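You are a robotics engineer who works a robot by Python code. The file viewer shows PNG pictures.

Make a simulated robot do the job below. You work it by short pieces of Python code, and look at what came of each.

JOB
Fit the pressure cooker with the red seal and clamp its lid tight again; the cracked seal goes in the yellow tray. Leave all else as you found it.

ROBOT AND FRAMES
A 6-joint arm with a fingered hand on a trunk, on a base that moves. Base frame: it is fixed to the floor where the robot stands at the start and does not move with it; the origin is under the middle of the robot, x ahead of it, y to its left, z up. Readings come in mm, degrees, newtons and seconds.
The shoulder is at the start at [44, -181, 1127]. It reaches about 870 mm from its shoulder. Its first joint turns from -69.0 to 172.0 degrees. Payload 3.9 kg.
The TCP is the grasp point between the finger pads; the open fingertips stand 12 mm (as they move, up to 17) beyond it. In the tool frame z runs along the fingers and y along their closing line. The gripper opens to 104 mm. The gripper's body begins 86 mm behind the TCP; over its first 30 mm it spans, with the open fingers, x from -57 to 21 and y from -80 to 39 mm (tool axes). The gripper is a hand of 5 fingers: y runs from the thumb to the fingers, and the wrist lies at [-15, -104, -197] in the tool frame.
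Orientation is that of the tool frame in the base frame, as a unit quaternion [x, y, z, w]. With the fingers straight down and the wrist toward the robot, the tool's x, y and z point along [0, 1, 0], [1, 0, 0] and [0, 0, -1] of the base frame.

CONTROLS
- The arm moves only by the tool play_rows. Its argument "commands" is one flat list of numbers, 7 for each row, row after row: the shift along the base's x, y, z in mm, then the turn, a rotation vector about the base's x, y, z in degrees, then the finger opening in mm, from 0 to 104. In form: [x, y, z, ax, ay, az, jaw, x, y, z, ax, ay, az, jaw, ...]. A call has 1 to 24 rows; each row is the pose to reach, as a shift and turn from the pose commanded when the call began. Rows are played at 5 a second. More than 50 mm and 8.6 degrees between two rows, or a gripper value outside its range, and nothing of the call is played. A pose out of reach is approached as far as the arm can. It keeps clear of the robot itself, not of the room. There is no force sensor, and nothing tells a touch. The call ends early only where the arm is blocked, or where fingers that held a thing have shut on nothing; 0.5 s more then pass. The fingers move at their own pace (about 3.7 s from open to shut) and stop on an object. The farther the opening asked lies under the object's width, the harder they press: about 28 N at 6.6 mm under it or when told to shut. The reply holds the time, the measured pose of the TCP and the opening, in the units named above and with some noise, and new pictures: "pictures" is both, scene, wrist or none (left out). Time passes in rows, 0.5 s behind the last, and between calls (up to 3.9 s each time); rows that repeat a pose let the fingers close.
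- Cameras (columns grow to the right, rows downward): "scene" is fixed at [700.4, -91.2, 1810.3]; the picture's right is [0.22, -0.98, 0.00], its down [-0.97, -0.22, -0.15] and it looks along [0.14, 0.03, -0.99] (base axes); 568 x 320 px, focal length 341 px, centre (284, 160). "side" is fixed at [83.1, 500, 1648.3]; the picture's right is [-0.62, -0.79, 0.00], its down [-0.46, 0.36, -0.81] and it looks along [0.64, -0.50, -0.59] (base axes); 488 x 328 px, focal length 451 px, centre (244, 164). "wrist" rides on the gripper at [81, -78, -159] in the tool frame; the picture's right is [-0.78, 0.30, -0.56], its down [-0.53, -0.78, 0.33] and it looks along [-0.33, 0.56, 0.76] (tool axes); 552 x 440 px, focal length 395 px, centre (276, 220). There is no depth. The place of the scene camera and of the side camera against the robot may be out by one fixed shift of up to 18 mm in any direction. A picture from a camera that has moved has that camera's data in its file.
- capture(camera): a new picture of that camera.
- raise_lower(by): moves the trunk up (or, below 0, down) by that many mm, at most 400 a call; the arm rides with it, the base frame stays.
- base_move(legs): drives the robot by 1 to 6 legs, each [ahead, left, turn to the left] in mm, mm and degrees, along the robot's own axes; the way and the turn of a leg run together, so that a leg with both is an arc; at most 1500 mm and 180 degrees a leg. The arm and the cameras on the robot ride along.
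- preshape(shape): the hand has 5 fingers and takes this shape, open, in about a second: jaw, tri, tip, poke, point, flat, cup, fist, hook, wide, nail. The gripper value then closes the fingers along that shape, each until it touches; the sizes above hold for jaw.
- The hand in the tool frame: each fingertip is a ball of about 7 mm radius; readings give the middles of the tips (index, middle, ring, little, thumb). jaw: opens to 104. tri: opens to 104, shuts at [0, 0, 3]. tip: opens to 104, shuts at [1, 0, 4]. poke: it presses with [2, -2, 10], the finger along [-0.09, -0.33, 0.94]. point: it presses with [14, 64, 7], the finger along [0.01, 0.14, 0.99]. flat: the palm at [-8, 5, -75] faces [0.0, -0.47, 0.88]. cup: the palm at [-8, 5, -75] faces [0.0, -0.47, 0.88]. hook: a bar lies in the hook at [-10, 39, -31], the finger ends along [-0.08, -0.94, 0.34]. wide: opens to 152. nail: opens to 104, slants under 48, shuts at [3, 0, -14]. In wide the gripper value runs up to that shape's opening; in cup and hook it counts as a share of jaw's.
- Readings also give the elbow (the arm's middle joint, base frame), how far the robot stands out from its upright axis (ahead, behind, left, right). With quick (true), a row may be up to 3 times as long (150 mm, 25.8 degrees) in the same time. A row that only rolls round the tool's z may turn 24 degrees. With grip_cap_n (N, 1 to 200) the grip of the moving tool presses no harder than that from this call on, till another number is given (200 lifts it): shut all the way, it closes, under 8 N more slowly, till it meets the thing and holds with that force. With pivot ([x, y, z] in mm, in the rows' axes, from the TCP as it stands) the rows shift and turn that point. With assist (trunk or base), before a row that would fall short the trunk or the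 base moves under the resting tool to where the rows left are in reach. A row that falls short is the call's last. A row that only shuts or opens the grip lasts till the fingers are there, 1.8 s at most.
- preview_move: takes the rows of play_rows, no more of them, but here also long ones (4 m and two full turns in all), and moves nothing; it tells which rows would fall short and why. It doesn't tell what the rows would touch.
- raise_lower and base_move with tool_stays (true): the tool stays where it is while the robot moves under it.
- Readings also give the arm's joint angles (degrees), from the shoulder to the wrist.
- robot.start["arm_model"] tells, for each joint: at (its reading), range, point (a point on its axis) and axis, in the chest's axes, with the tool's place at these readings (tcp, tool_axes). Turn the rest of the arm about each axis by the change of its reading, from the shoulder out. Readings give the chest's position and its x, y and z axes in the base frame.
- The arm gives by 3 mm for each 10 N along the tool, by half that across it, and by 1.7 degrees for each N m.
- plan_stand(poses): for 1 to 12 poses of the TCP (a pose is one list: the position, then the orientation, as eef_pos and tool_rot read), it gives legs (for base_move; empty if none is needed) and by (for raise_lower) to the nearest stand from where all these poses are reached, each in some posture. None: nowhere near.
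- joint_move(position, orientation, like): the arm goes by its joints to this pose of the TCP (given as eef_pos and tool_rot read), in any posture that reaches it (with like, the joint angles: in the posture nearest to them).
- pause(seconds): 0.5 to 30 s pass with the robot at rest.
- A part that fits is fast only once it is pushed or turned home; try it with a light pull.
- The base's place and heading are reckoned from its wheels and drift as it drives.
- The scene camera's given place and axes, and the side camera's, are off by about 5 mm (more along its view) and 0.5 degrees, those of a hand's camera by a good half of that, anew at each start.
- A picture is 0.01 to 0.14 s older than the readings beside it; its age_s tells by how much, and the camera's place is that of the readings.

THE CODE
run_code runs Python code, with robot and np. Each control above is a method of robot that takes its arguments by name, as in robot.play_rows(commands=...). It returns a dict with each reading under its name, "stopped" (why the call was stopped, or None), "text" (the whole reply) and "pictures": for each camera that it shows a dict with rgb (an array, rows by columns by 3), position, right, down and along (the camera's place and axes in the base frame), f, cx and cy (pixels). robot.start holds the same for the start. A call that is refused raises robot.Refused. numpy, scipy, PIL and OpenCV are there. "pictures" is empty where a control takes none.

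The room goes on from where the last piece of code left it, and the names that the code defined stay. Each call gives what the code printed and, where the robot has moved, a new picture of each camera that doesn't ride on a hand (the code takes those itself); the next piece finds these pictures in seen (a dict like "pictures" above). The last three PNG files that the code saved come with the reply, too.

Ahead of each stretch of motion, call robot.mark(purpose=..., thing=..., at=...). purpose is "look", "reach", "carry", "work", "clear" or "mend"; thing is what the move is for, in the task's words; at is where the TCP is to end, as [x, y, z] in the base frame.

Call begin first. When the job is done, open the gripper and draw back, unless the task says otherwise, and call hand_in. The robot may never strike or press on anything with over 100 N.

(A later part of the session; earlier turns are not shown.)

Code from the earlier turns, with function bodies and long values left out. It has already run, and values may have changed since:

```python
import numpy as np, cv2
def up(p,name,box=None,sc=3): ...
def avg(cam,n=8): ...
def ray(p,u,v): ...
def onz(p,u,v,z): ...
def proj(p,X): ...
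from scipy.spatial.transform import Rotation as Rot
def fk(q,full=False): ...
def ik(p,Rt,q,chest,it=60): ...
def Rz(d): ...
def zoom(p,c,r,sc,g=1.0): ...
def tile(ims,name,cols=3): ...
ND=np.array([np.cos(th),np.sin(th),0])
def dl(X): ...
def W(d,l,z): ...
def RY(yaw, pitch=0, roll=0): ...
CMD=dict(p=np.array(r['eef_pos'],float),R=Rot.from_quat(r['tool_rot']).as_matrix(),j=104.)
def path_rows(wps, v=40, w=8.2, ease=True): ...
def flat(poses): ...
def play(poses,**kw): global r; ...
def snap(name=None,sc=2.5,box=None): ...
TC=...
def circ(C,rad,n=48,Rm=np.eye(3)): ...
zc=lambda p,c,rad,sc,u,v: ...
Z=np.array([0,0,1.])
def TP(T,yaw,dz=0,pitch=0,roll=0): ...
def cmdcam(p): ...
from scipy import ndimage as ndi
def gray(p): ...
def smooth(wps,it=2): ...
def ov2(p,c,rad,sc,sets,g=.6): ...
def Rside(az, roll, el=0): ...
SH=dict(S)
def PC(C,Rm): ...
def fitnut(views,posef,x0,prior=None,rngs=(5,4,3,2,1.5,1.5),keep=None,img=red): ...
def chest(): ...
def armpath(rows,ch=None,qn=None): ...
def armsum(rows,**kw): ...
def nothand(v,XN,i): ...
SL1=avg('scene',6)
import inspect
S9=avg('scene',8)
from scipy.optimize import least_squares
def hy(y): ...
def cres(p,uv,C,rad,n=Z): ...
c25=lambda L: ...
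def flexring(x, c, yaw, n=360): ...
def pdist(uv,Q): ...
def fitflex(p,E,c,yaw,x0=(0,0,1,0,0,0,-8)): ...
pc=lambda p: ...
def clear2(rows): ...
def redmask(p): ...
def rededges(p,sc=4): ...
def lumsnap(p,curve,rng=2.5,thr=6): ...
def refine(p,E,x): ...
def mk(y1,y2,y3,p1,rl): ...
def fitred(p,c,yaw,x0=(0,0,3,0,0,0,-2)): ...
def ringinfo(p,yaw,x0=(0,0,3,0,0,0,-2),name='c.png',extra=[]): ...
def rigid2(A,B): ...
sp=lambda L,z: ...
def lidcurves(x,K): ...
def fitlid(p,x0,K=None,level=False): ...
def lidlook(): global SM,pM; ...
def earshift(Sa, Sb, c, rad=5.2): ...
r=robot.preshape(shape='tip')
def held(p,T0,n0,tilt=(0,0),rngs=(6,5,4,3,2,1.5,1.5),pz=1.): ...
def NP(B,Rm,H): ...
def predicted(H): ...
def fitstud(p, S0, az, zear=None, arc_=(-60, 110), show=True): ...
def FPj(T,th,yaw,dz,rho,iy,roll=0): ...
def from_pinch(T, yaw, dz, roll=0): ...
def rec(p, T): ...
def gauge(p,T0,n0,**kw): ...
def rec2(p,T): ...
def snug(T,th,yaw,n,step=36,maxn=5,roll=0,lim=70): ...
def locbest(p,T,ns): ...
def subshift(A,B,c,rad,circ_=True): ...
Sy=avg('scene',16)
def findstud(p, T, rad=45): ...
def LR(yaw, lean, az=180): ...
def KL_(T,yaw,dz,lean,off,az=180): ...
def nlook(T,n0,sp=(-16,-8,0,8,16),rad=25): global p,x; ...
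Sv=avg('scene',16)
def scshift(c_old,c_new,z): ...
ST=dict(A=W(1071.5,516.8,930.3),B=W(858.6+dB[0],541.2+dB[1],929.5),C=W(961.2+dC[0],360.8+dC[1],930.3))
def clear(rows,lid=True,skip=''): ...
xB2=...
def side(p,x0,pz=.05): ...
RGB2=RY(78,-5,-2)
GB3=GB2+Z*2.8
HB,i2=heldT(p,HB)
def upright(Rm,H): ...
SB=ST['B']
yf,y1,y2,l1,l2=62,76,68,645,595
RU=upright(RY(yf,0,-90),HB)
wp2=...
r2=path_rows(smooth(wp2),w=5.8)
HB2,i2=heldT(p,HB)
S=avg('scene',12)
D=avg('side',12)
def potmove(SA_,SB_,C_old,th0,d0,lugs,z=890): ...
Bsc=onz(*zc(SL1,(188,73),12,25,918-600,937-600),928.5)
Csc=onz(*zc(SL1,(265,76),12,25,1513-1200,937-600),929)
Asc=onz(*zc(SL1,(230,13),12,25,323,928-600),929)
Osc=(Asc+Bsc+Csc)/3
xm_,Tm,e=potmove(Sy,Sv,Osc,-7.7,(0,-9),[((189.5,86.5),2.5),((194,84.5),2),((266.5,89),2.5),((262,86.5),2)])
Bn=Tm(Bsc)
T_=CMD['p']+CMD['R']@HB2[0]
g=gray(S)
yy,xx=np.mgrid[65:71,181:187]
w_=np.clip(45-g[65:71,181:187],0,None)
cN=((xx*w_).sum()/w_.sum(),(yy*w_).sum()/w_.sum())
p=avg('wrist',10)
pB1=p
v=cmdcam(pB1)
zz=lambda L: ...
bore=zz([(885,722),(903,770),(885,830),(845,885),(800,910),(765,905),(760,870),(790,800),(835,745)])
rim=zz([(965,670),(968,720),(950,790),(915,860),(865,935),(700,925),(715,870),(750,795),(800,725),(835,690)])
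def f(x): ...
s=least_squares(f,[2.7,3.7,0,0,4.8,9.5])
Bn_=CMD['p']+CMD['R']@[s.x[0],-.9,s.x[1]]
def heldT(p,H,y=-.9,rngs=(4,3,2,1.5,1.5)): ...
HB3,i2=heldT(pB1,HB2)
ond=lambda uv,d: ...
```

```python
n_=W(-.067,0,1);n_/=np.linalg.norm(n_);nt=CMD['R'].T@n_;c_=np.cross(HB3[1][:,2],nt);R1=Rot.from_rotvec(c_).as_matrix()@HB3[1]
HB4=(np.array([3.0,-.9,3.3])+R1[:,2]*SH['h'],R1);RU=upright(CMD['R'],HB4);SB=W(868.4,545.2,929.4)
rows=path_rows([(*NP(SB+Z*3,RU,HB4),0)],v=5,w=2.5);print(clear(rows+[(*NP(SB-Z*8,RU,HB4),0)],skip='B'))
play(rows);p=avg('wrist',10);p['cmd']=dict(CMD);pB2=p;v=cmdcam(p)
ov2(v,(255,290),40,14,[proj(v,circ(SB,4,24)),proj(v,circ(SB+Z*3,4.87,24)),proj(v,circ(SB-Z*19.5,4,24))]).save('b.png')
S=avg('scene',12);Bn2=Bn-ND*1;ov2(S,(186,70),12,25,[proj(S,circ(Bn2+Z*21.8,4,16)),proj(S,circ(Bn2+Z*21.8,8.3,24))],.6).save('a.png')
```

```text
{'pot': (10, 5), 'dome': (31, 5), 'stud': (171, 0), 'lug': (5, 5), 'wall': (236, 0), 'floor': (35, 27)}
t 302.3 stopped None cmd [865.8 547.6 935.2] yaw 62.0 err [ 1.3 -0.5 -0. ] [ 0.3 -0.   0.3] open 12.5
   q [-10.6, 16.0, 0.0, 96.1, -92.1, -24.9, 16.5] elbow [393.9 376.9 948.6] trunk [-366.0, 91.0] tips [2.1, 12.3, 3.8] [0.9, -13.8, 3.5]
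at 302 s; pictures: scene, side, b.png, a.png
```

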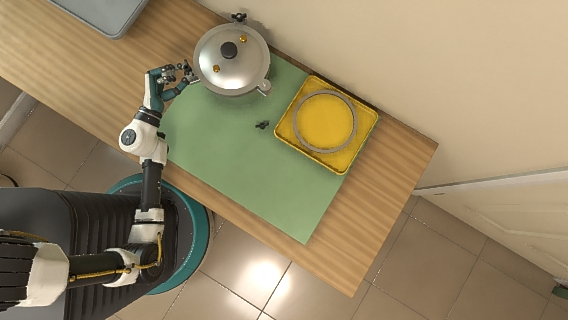

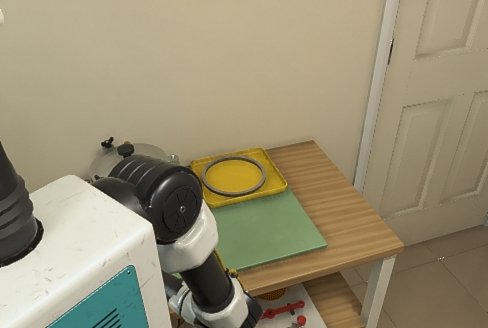

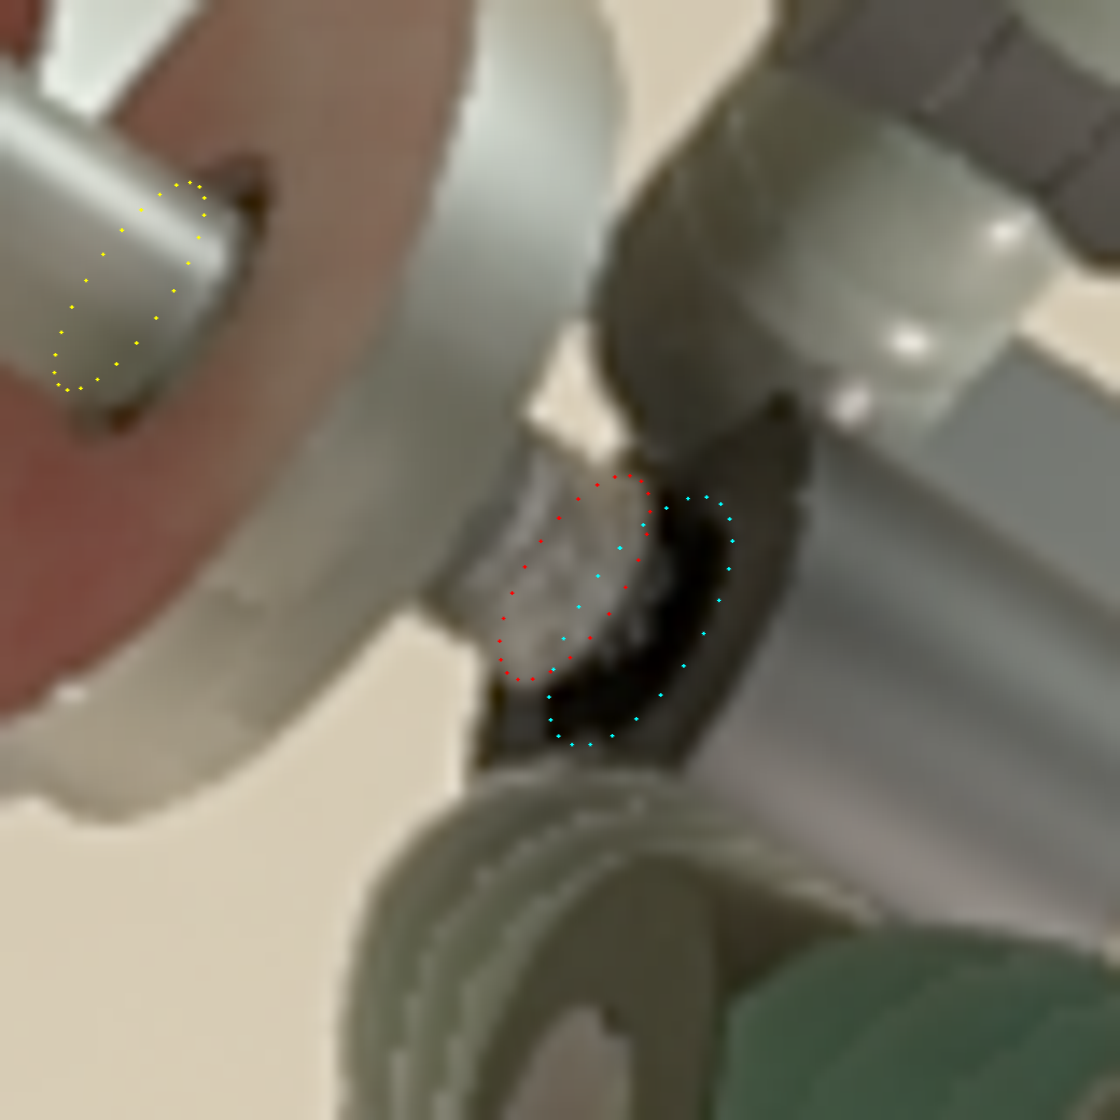

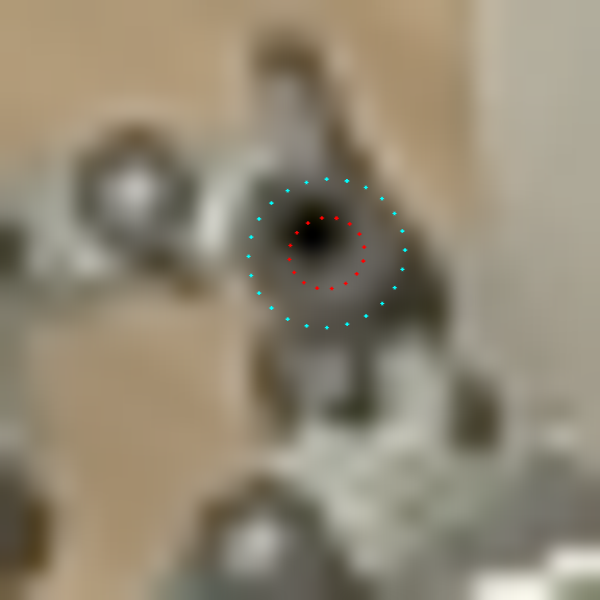

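```python
SB=SB+W(0,-.25,0)
play([(*NP(SB+Z*dz,RU,HB4),0) for dz in(.5,-2.5,-5.5)]);p=avg('wrist',10);p['cmd']=dict(CMD);v=cmdcam(p)
tile([zoom(p,(262,295),55,6,.55),zoom(pB2,(262,295),55,6,.55)],'b.png',2);heldT(p,HB4)
S=avg('scene',12);ov2(S,(186,70),12,25,[proj(S,circ(Bn2+Z*16.3,4,16)),proj(S,circ(Bn2+Z*16.3,8.3,24))],.6).save('a.png')
```

```text
t 303.4 stopped None cmd [865.8 547.4 926.7] yaw 62.0 err [1.1 0.8 0.4] [ 0.2 -0.2  0.3] open 9.9
   q [-10.5, 16.2, 0.0, 94.6, -95.1, -25.0, 19.9] elbow [391.5 373.  944.7] trunk [-366.0, 91.0] tips [2.7, 7.2, 2.9] [-0.2, -10.1, 1.7]
fit [-3.6, 2.1, -5.4, 8.2, -4.5] n [93] med 0.36
   base in tool [-0.6 -0.9  5.4] axis [16.6  1.2 98.6]
at 304 s; pictures: scene, side, b.png, a.png
```

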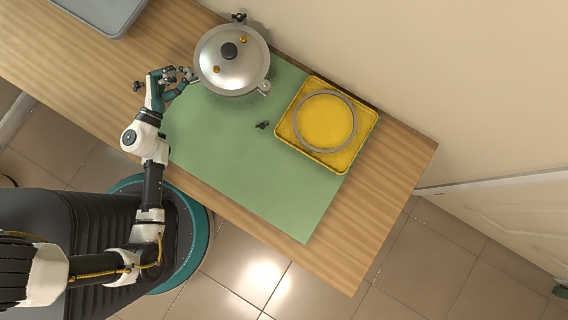

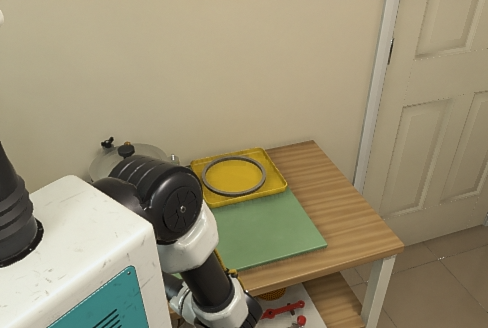

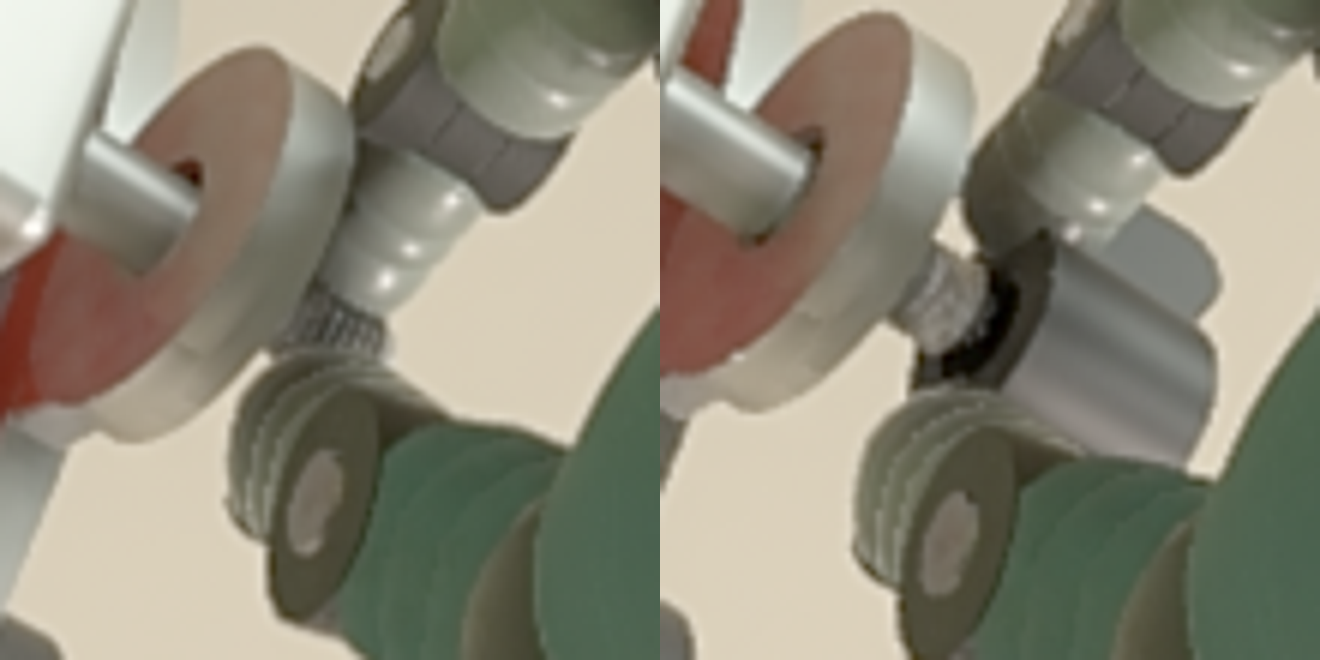

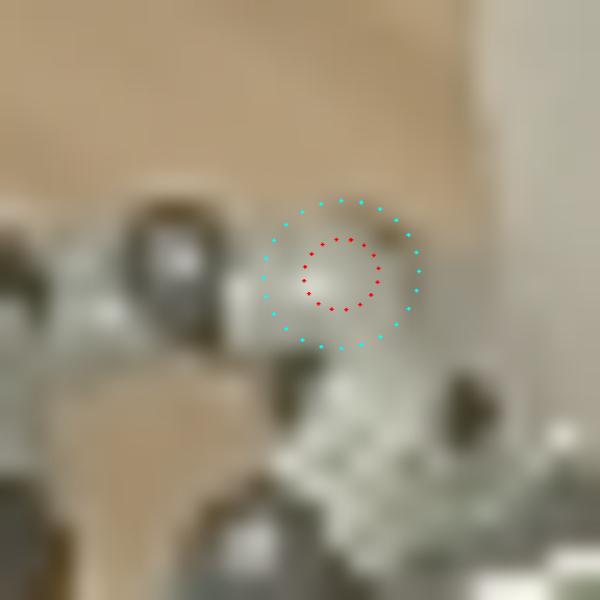

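```python
S=avg('scene',20);up(S,'c.png',None,2.5);tile([zoom(S,(137,86),15,22,.7),zoom(S9,(169,78),15,22,.7),zoom(S9,(192,41),15,22,.7)],'a.png',3)
print(dl(onz(S,137,86,768))-[8,13,0])
```

```text
[772.2 733.4 768. ]
at 304 s; pictures: c.png, a.png
```

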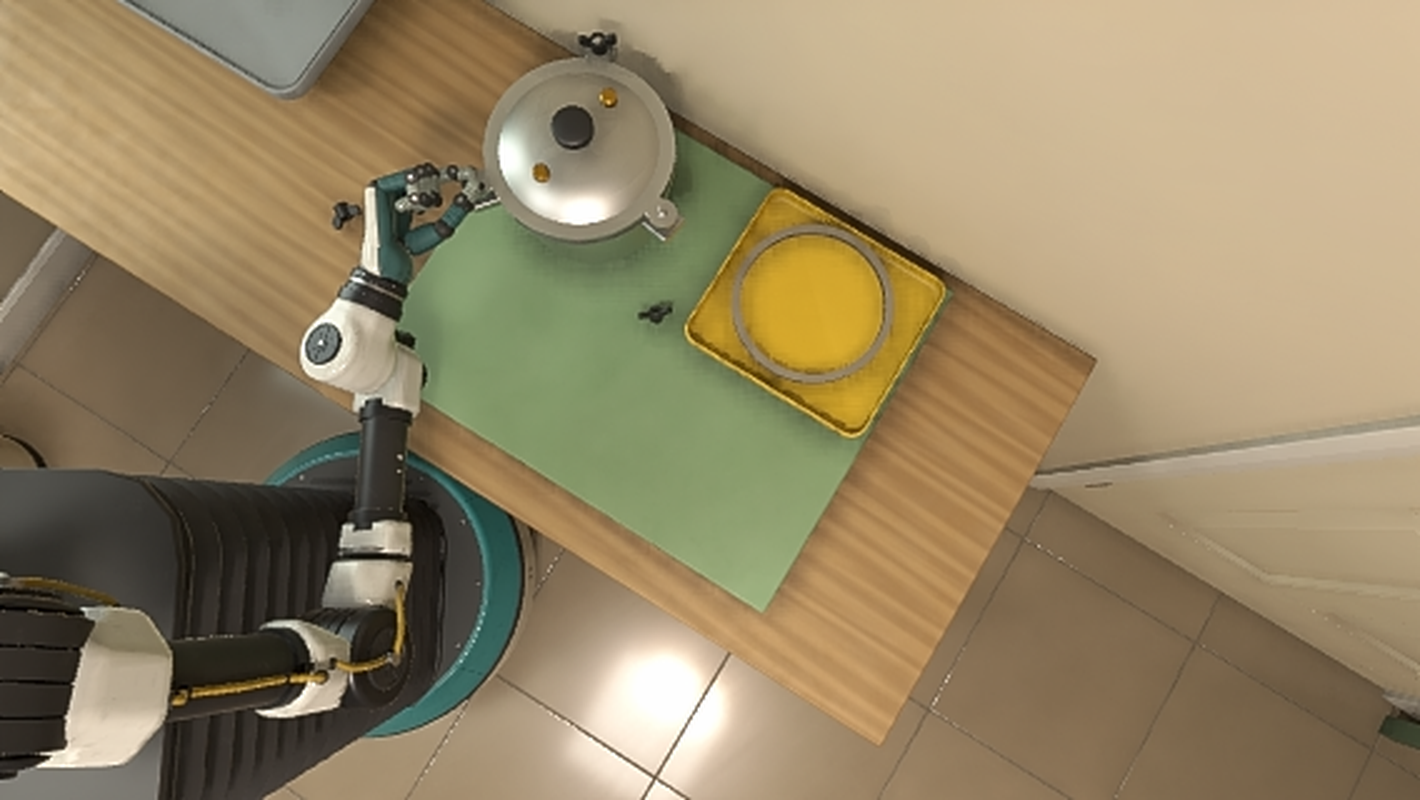

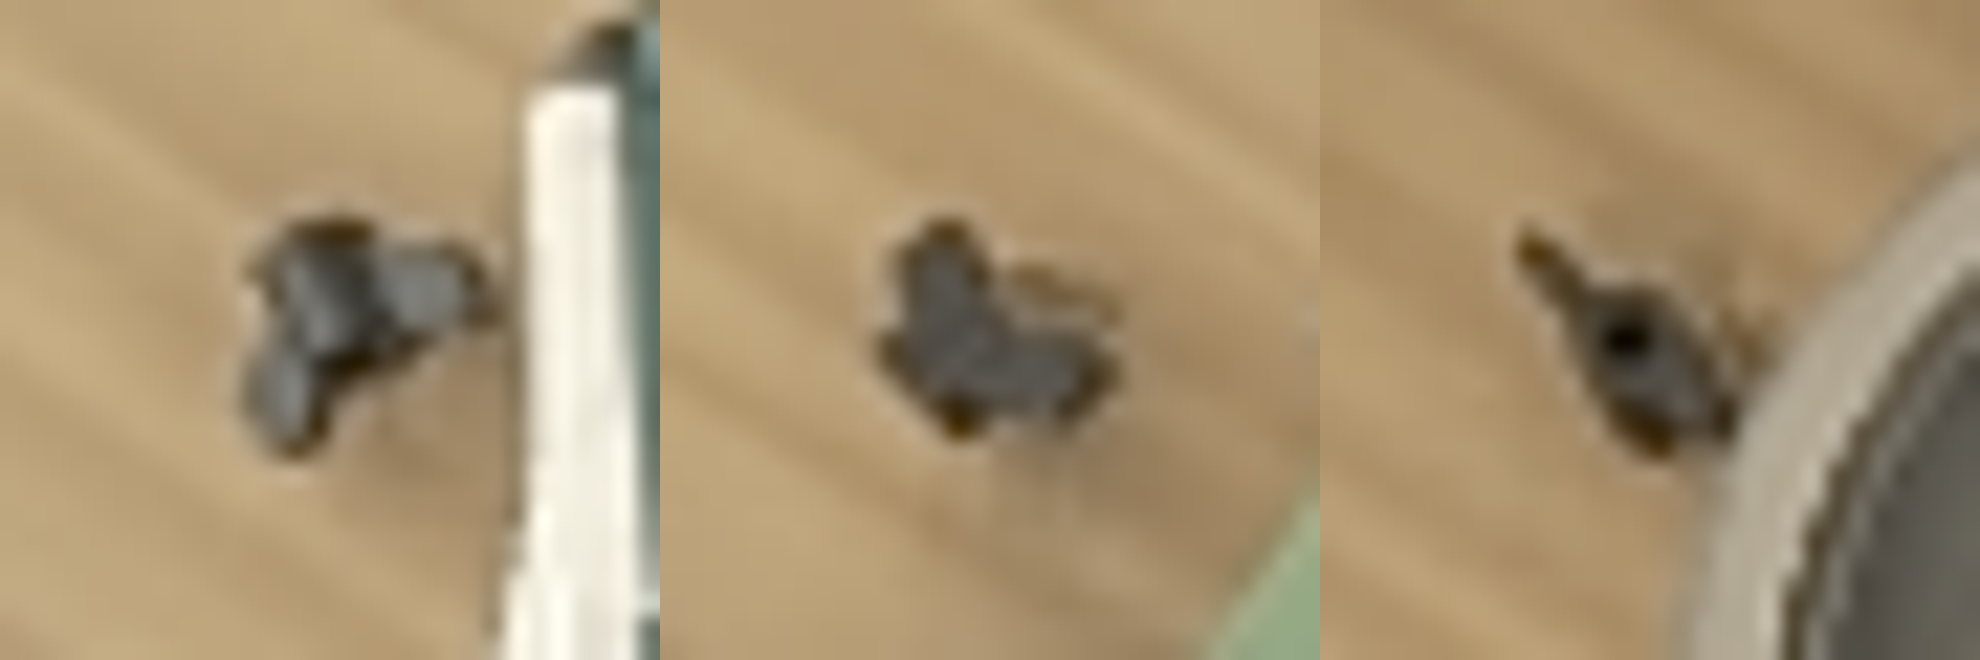

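```python
off9=dl(onz(*zc(S9,(169,78),15,22,975-660,360),768))-dl(W(*xB2[:3])-Rside(*xB2[3:])[:,2]*9.4);print(off9)
HC=dl(onz(*zc(S,(137,86),15,22,337,300),768))-off9*[1,1,0];print(HC)
azN=-120;G=W(*HC)+hy(azN)*7+hy(azN+90)*6+Z*6
q0=np.array([10,10,0,90,40,-70,-90.])
for yw in(150,-30):
    for L in(25,35,45):
        ps=[(*PC(G,LR(yw,L,azN)),44)];print(yw,L,clear(ps),armsum(ps,qn=q0 if yw>0 else np.array([0,5,0,100,-40,-70,60.])))
```

```text
[ 8.  15.1  0.8]
[777.  735.4 768. ]
150 25 {'pot': (49, 26), 'dome': (69, 26), 'stud': (29, 26), 'lug': (29, 26), 'wall': (236, 26), 'floor': (7, 0)} maxerr 160.3 q [-10, -14, 0, 65, 59, -69, -172] elbow [537. 511. 977.] fore [ 802.  655. 1012.] wrist [832. 622. 970.] minq5 69
150 35 {'pot': (36, 26), 'dome': (58, 26), 'stud': (14, 26), 'lug': (10, 26), 'wall': (252, 26), 'floor': (7, 0)} maxerr 178.1 q [-15, -11, 0, 71, 67, -62, -172] elbow [522. 480. 966.] fore [ 787.  625. 1003.] wrist [816. 595. 958.] minq5 62
150 45 {'pot': (28, 26), 'dome': (53, 26), 'stud': (14, 26), 'lug': (3, 26), 'wall': (266, 26), 'floor': (8, 0)} maxerr 202.5 q [-20, -7, 0, 74, 75, -54, -172] elbow [509. 451. 961.] fore [774. 598. 990.] wrist [801. 571. 942.] minq5 54
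-30 25 {'pot': (159, 14), 'dome': (190, 11), 'stud': (144, 14), 'lug': (125, 14), 'wall': (302, 2), 'floor': (7, 0)} maxerr 170.8 q [-32, -23, 0, 80, -37, -27, -22] elbow [408. 493. 933.] fore [668. 651. 930.] wrist [688. 611. 972.] minq5 27
-30 35 {'pot': (158, 11), 'dome': (189, 11), 'stud': (144, 11), 'lug': (125, 11), 'wall': (305, 2), 'floor': (7, 0)} maxerr 140.9 q [-36, -23, 0, 81, -34, -16, -15] elbow [386. 480. 931.] fore [646. 637. 909.] wrist [669. 597. 948.] minq5 16
-30 45 {'pot': (158, 3), 'dome': (188, 3), 'stud': (145, 3), 'lug': (125, 11), 'wall': (308, 2), 'floor': (7, 0)} maxerr 110.2 q [-40, -23, 0, 79, -33, -3, -6] elbow [368. 469. 930.] fore [624. 624. 880.] wrist [651. 585. 919.] minq5 3
at 304 s; pictures: none, as the robot has not moved
```

```python
ch0=chest();bx=np.array([*r['robot x, y, heading'][:2],0]);print(dl(bx))
def chmove(turn,dd=0,dlat=0):return ((ch0[0]-bx)@Rz(turn).T+bx+W(dd,dlat,0),Rz(turn)@ch0[1])
def best(ps,ch):
    o=[armpath(ps,ch=ch,qn=np.array(q,float))[-1] for q in([10,30,0,90,40,-70,-90],[0,25,0,100,-40,-70,60],[0,25,0,100,0,-60,0],[20,20,0,70,80,-80,-130])];o=min(o,key=lambda t:round(t[1],0)+(t[0][5]>0));return f'e{o[1]:.0f} {o[0].round().astype(int).tolist()}'
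for mv in((20,0,0),(30,0,0),(0,0,200),(0,0,280),(10,0,150)):
    ch=chmove(*mv);print(mv)
    for yw in(150,-30):print('   pick',yw,best([(*PC(G,LR(yw,38,azN)),44)],ch))
    print('   studB',[best([(*TP(ST['B'],y,0),44)],ch) for y in(0,60)],'A',best([(*TP(ST['A'],-20,0),44)],ch))
print('axial pinch from here',[best([(*PC(W(*HC),LR(60,L,azN)),44)],ch0) for L in(0,20)])
```

```text
[265.7 617.4   0. ]
(20, 0, 0)
   pick 150 e0 [-42, 22, 0, 84, 98, -29, 142]
   pick -30 e0 [-50, -18, 0, 88, -32, -20, 16]
   studB ['e79 [-58, 51, 0, 111, 32, -47, -4]', 'e86 [-50, 56, 0, 88, 91, -20, -101]'] A e0 [-14, 29, 0, 57, 24, -44, -39]
(30, 0, 0)
   pick 150 e0 [-63, 43, 0, 87, 125, -5, 132]
   pick -30 e0 [-59, -8, 0, 92, -30, -26, 31]
   studB ['e150 [-60, 36, 0, 125, 17, -79, 10]', 'e203 [-46, 55, 0, 94, 84, -24, -87]'] A e45 [-49, 52, 0, 67, 50, -34, -15]
(0, 0, 200)
   pick 150 e0 [-33, 21, 0, 72, 102, -52, 123]
   pick -30 e0 [-57, -5, 0, 93, -11, -8, 1]
   studB ['e121 [-53, 49, 0, 103, 54, -27, -42]', 'e30 [-66, 81, 0, 71, 155, -2, -163]'] A e0 [16, 16, 0, 24, 16, -28, -72]
(0, 0, 280)
   pick 150 e0 [-37, 30, 0, 65, 113, -52, 112]
   pick -30 e19 [-66, 12, 0, 90, -13, 1, 23]
   studB ['e138 [-64, 64, 0, 92, 67, -9, -44]', 'e37 [-66, 78, 0, 55, 164, -14, -172]'] A e48 [36, 21, 0, 2, 15, -10, -88]
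(10, 0, 150)
   pick 150 e0 [-46, 31, 0, 79, 113, -34, 125]
   pick -30 e0 [-62, -4, 0, 94, -21, -11, 17]
   studB ['e144 [-66, 56, 0, 113, 36, -36, -6]', 'e96 [-59, 70, 0, 77, 117, -3, -127]'] A e0 [-7, 29, 0, 45, 28, -35, -56]
axial pinch from here ['e19 [-23, -23, 0, 80, 23, -40, -126]', 'e0 [-33, -18, 0, 86, 42, -19, -134]']
at 304 s; pictures: none, as the robot has not moved
```

```python
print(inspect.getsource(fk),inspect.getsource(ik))
q0=np.array(robot.start['arm_model']['at'],float)
print(armsum([(CMD['p'],CMD['R'],0)]),r['joint angles'])
for mv in((0,0,0),(12,0,0),(20,0,0),(30,0,0),(0,0,120),(0,0,200)):
    ch=chmove(*mv);print(mv)
    for yw in(150,-30):print('   pick',yw,best([(*PC(G,LR(yw,38,azN)),44)],ch))
    print('   studB',[best([(*TP(ST['B'],y,0),44)],ch) for y in(0,60)],'A',best([(*TP(ST['A'],-20,0),44)],ch))
print('axial pinch from here',[best([(*PC(W(*HC),LR(60,L,azN)),44)],ch0) for L in(0,20)])
```

```text
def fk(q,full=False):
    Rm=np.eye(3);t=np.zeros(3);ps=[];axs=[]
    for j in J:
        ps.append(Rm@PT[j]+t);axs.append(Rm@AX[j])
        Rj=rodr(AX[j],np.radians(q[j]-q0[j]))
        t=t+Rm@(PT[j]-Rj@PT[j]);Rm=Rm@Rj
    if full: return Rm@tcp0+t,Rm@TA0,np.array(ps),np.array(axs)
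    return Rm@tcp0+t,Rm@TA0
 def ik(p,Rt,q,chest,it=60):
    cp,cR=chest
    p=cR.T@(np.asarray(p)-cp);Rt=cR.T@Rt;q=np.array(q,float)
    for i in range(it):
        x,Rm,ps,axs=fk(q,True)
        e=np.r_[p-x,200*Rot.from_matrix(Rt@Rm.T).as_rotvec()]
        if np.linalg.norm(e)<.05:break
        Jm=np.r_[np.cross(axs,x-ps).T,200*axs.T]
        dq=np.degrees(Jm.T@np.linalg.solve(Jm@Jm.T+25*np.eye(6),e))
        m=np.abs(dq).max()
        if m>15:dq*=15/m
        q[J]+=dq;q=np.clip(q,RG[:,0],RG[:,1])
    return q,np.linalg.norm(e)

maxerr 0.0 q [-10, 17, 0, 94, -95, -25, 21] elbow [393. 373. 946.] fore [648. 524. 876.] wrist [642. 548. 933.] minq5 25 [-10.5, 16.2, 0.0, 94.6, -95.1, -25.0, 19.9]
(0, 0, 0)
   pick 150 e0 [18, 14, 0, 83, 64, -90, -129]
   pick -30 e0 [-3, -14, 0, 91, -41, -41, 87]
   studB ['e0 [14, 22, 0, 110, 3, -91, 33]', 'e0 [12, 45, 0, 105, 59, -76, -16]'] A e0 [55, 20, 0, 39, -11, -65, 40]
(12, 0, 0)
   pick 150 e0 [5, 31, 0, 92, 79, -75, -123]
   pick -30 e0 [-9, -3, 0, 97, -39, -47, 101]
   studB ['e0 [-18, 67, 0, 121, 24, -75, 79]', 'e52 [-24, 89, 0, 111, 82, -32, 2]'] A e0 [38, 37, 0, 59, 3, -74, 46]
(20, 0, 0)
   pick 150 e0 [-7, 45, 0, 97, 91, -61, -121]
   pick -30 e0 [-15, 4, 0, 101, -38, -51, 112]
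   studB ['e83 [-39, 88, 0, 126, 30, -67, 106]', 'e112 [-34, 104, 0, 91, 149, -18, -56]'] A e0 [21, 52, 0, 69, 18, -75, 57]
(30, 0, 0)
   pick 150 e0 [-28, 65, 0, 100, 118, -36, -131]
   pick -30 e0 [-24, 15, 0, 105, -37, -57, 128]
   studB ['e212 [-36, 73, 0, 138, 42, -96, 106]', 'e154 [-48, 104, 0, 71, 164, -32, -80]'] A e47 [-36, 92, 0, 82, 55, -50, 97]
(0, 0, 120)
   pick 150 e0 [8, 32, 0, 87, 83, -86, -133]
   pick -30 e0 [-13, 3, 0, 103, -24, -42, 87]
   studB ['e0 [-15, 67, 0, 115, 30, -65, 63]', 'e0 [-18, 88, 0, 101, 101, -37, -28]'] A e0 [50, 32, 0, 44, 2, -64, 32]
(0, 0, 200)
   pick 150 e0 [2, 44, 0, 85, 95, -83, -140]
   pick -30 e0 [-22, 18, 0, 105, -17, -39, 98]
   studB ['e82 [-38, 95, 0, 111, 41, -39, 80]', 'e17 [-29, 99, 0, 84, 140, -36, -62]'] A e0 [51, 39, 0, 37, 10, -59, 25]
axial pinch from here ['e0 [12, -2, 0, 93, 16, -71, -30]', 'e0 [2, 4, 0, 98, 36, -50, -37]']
at 304 s; pictures: none, as the robot has not moved
```

```python
RP=RY(150,0,-30)
def plan(pre,wp,**kw):
    c0=dict(CMD)
    if pre:CMD.update(p=pre[-1][0],R=pre[-1][1],j=pre[-1][2])
    try:return list(pre)+path_rows(smooth(wp),**kw)
    finally:CMD.update(c0)
def summ(rows,qn=None,skip=''):
    o=armpath(rows,qn=qn);Q=np.array([v[0] for v in o]);print(len(rows),'err',round(max(v[1] for v in o),1),Q.min(0).round(),Q.max(0).round(),np.abs(np.diff(Q,axis=0)).max(0).round(),clear(rows,skip=skip),robot.preview_move(commands=flat(rows[:24]))['text'][:70] if qn is None else '');return Q[-1]
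p0=CMD['p'];R0=CMD['R']
rows=plan([(p0,R0,40)],[(p0+W(-8,5,28),R0,40,16),(W(840,600,985),RY(72,0,-62),40),(W(800,690,950),RY(115,0,-34),40),(*PC(G+W(-3,-5,95),RP),40,28),(*PC(G+Z*36,RP),40,18)],w=8.2)
qq_=summ(rows,skip='B');print(clear(rows[3:]),clear([(*PC(G,RP),40)]))
for yw in(-30,-45,-60,-75):
    for P_ in(W(790,470,788),W(790,540,788),W(760,520,788)):
        ps=[(*PC(P_,RY(yw,0,56)),30)];print(yw,dl(P_),best(ps,ch0),clear(ps))
```

```text
21 err 0.0 [ -11.    3.    0.   86.  -95. -102. -118.] [ 22.  22.   0. 129.  64. -24.  21.] [ 3.  7.  0. 10. 33. 11. 36.] {'pot': (12, 5), 'dome': (31, 5), 'stud': (168, 0), 'lug': (10, 5), 'wall': (230, 0), 'floor': (37, 27)} every row is in reach
fingertips at the last pose, as now bent (base f
{'pot': (55, 5), 'dome': (67, 5), 'stud': (33, 5), 'lug': (45, 26), 'wall': (244, 26), 'floor': (43, 0)} {'pot': (42, 26), 'dome': (63, 26), 'stud': (20, 26), 'lug': (19, 26), 'wall': (244, 26), 'floor': (7, 0)}
-30 [790. 470. 788.] e105 [-32, 42, 0, 88, -84, -13, 172] {'pot': (54, 0), 'dome': (108, 2), 'stud': (129, 0), 'lug': (111, 0), 'wall': (302, 1), 'floor': (-2, 15)}
-30 [790. 540. 788.] e0 [-24, 22, 0, 94, -46, -15, 142] {'pot': (56, 2), 'dome': (101, 3), 'stud': (89, 2), 'lug': (70, 2), 'wall': (302, 1), 'floor': (-2, 15)}
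-30 [760. 520. 788.] e0 [-31, 27, 0, 95, -65, -14, 167] {'pot': (83, 2), 'dome': (126, 2), 'stud': (118, 2), 'lug': (98, 2), 'wall': (332, 1), 'floor': (-2, 15)}
-45 [790. 470. 788.] e0 [-29, 27, 0, 94, -58, -27, 165] {'pot': (57, 0), 'dome': (117, 2), 'stud': (133, 0), 'lug': (115, 0), 'wall': (306, 0), 'floor': (-2, 15)}
-45 [790. 540. 788.] e0 [-22, 13, 0, 95, -55, -29, 147] {'pot': (65, 1), 'dome': (114, 2), 'stud': (97, 2), 'lug': (78, 2), 'wall': (306, 0), 'floor': (-2, 15)}
-45 [760. 520. 788.] e0 [-28, 15, 0, 98, -59, -29, 154] {'pot': (90, 0), 'dome': (135, 2), 'stud': (126, 1), 'lug': (107, 1), 'wall': (336, 0), 'floor': (-2, 15)}
-60 [790. 470. 788.] e0 [-25, 16, 0, 96, -57, -42, 159] {'pot': (62, 0), 'dome': (125, 2), 'stud': (130, 5), 'lug': (111, 5), 'wall': (310, 0), 'floor': (-2, 15)}
-60 [790. 540. 788.] e0 [-18, 4, 0, 94, -63, -42, 151] {'pot': (69, 0), 'dome': (122, 2), 'stud': (105, 2), 'lug': (86, 2), 'wall': (310, 0), 'floor': (-2, 15)}
-60 [760. 520. 788.] e0 [-24, 5, 0, 98, -64, -42, 155] {'pot': (93, 0), 'dome': (144, 2), 'stud': (131, 0), 'lug': (113, 0), 'wall': (340, 0), 'floor': (-2, 15)}
-75 [790. 470. 788.] e0 [-18, 8, 0, 94, -61, -56, 160] {'pot': (68, 0), 'dome': (133, 2), 'stud': (125, 6), 'lug': (106, 6), 'wall': (316, 0), 'floor': (-2, 15)}
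-75 [790. 540. 788.] e0 [-12, -2, 0, 89, -69, -56, 157] {'pot': (73, 0), 'dome': (131, 2), 'stud': (110, 1), 'lug': (92, 1), 'wall': (316, 0), 'floor': (-2, 15)}
-75 [760. 520. 788.] e0 [-18, -2, 0, 94, -70, -55, 159] {'pot': (98, 0), 'dome': (154, 2), 'stud': (135, 0), 'lug': (117, 0), 'wall': (346, 0), 'floor': (-2, 15)}
at 304 s; pictures: scene, side
```

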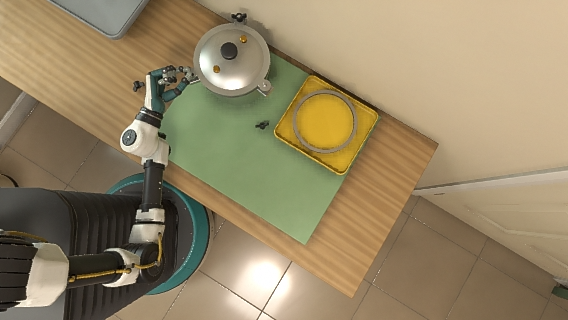

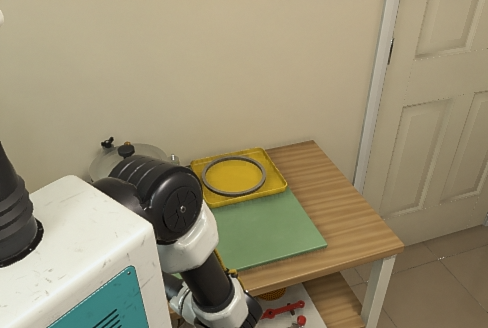

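```python
for yw in(30,15,0):
    for P_ in(W(790,700,775),W(800,660,775)):
        ps=[(*PC(P_,RY(yw,0,56)),30)];print(yw,dl(P_),best(ps,ch0),clear(ps),'regrasp',best([(*PC(P_,RY(yw+75)),30)],ch0))
rows=plan([(p0,R0,40)],[(p0+W(-8,5,28),R0,40,16),(W(843,600,982),RY(66,0,-60),40),(W(820,660,960),RY(82,0,-28),40),(W(785,715,905),RY(135,0,-28),40),(*PC(G+W(-2,-3,75),RP),40,28),(*PC(G+Z*36,RP),40,18)],w=8.4)
qq_=summ(rows,skip='B');print(clear(rows[3:]))
robot.mark(purpose='mend',thing='fallen near wing nut',at=PC(G,RP)[0].tolist())
if len(rows)<=24:
    play(rows,grip_cap_n=200);p=snap('c.png')
```

```text
30 [790. 700. 775.] e0 [9, 23, 0, 79, 81, -54, -4] {'pot': (20, 26), 'dome': (50, 26), 'stud': (35, 25), 'lug': (16, 25), 'wall': (252, 17), 'floor': (-2, 15)} regrasp e0 [24, 10, 0, 79, 46, -91, -71]
30 [800. 660. 775.] e0 [8, 28, 0, 77, 89, -55, -8] {'pot': (9, 26), 'dome': (39, 26), 'stud': (36, 24), 'lug': (17, 24), 'wall': (242, 17), 'floor': (-15, 15)} regrasp e0 [22, 16, 0, 80, 51, -91, -72]
15 [790. 700. 775.] e0 [0, 19, 0, 91, 66, -40, 14] {'pot': (73, 26), 'dome': (101, 26), 'stud': (73, 25), 'lug': (54, 25), 'wall': (273, 11), 'floor': (-2, 15)} regrasp e0 [19, 10, 0, 87, 41, -84, -57]
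15 [800. 660. 775.] e0 [-1, 26, 0, 89, 75, -38, 10] {'pot': (50, 17), 'dome': (89, 26), 'stud': (58, 18), 'lug': (39, 18), 'wall': (263, 11), 'floor': (-15, 15)} regrasp e0 [17, 16, 0, 87, 48, -83, -58]
0 [790. 700. 775.] e0 [-5, 11, 0, 96, 39, -30, 36] {'pot': (97, 17), 'dome': (146, 18), 'stud': (99, 18), 'lug': (80, 18), 'wall': (285, 2), 'floor': (-2, 15)} regrasp e0 [14, 8, 0, 92, 33, -78, -43]
0 [800. 660. 775.] e0 [-7, 18, 0, 96, 47, -28, 35] {'pot': (65, 17), 'dome': (115, 3), 'stud': (70, 3), 'lug': (51, 18), 'wall': (275, 2), 'floor': (-15, 15)} regrasp e0 [12, 15, 0, 93, 40, -77, -43]
22 err 0.0 [ -10.   -0.    0.   86.  -95. -102. -118.] [ 22.  19.   0. 126.  62. -24.  21.] [ 4.  8.  0.  9. 30. 12. 34.] {'pot': (12, 5), 'dome': (31, 5), 'stud': (168, 0), 'lug': (10, 5), 'wall': (230, 0), 'floor': (37, 27)} would fall short: row 5, 6, 7, 8, 9, 10, 11, 12, 13, 14, 15, 16 (row 5
{'pot': (54, 5), 'dome': (66, 5), 'stud': (32, 5), 'lug': (45, 5), 'wall': (244, 26), 'floor': (43, 0)}
Traceback (most recent call last):
  File "code173", line 8, in <module>
    play(rows,grip_cap_n=200);p=snap('c.png')
    ~~~~^^^^^^^^^^^^^^^^^^^^^
  File "code15", line 38, in play
    if not pv.startswith('every row is in reach'): raise RuntimeError(pv)
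                                                   ^^^^^^^^^^^^^^^^^^^^^^
RuntimeError: would fall short: row 5, 6, 7, 8, 9, 10, 11, 12, 13, 14, 15, 16 (row 5: the arm would meet the robot's body; short by 4.0 mm and 2.0 degrees; another posture of the arm reaches the last pose; with assist the robot looks for a place from which the rows are in reach)
fingertips at the last pose, as now bent (base frame): [[966.0, 438.0, 809.0], [957.0, 417.0, 868.0], [967.0, 422.0, 882.0], [974.0, 426.0, 892.0], [979.0, 426.0, 811.0]]
at 304 s; pictures: scene, side
```

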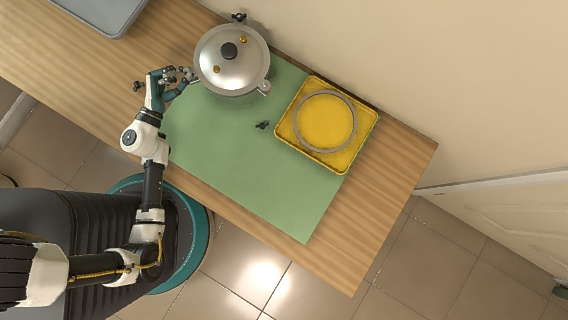

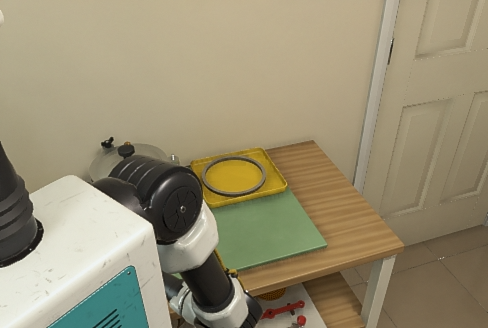

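```python
import inspect
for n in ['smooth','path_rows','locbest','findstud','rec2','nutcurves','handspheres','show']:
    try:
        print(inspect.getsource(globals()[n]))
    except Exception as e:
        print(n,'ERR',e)
ps=avg('scene',6);pd_=avg('side',6);p=snap('w.png',2)
up(ps,'s.png',None,2.5);up(pd_,'d.png',None,2.5)
print(r['text'])
```

```text
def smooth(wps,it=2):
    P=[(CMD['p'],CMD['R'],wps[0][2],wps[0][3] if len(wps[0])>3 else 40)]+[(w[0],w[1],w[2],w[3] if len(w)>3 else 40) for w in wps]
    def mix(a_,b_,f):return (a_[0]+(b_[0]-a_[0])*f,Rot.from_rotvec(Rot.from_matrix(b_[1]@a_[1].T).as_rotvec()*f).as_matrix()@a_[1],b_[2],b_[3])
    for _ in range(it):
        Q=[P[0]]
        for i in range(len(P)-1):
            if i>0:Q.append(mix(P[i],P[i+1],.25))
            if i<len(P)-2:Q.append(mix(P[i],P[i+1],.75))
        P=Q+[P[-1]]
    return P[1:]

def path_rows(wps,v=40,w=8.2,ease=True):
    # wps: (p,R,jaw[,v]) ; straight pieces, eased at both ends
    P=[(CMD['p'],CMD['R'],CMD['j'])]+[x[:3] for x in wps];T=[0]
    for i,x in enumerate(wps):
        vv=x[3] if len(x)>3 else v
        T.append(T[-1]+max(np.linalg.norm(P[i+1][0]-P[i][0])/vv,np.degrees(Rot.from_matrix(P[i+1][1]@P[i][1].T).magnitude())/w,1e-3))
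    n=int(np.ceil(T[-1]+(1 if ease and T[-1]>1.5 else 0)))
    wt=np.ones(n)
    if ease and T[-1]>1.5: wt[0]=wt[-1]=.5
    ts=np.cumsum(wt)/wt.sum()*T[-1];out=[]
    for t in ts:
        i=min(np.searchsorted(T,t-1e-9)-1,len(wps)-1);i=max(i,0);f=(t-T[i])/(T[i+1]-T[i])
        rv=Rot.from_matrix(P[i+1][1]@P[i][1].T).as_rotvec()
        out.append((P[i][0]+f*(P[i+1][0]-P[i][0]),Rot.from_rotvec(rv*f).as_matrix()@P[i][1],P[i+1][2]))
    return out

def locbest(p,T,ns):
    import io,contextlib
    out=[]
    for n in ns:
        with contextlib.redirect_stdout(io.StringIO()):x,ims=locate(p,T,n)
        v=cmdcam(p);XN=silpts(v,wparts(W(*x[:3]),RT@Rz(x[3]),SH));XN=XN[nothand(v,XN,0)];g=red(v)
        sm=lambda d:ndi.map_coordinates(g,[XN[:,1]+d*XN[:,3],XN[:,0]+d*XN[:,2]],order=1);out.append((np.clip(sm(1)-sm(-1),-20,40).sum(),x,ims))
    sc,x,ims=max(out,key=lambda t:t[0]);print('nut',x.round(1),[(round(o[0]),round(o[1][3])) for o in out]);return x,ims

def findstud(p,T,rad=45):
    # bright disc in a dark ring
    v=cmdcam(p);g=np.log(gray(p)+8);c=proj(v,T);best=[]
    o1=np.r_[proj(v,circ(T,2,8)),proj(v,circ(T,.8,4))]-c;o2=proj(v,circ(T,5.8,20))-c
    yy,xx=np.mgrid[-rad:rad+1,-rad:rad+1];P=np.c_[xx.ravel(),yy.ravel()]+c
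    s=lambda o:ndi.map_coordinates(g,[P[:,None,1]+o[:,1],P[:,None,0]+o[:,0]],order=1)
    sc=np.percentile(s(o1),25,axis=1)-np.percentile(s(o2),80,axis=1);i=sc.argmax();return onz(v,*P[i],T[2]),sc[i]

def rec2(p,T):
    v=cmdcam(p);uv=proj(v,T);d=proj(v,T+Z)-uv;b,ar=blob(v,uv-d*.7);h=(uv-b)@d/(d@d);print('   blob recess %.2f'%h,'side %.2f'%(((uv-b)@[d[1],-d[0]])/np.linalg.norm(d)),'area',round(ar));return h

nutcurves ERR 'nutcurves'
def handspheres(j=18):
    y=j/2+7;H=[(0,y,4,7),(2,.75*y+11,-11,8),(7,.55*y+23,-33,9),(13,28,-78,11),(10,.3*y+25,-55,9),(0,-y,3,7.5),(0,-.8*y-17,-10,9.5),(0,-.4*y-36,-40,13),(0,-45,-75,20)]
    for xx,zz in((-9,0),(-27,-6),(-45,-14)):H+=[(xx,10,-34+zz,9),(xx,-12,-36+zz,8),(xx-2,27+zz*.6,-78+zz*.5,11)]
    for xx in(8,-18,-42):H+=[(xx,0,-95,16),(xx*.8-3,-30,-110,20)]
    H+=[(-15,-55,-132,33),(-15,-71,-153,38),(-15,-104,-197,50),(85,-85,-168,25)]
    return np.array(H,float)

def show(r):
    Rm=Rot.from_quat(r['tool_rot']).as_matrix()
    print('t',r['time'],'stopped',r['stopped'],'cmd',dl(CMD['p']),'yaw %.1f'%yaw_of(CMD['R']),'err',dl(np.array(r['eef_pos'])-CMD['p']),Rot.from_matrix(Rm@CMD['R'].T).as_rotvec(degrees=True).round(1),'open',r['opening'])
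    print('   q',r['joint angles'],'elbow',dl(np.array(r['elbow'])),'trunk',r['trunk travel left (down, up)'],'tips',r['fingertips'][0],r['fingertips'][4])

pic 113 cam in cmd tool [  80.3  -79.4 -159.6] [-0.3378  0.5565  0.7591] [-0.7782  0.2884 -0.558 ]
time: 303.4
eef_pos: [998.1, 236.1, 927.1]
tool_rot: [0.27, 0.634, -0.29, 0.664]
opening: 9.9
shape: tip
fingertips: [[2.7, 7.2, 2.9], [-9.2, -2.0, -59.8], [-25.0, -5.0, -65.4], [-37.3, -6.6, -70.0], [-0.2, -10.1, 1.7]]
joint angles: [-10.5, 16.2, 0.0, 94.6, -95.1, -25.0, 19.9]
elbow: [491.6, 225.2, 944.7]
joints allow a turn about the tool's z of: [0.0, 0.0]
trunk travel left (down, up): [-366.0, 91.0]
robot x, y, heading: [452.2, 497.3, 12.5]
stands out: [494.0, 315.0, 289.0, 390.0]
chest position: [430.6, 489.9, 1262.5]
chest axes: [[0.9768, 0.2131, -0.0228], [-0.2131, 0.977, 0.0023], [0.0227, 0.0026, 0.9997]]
at 304 s; pictures: w.png, s.png, d.png
```

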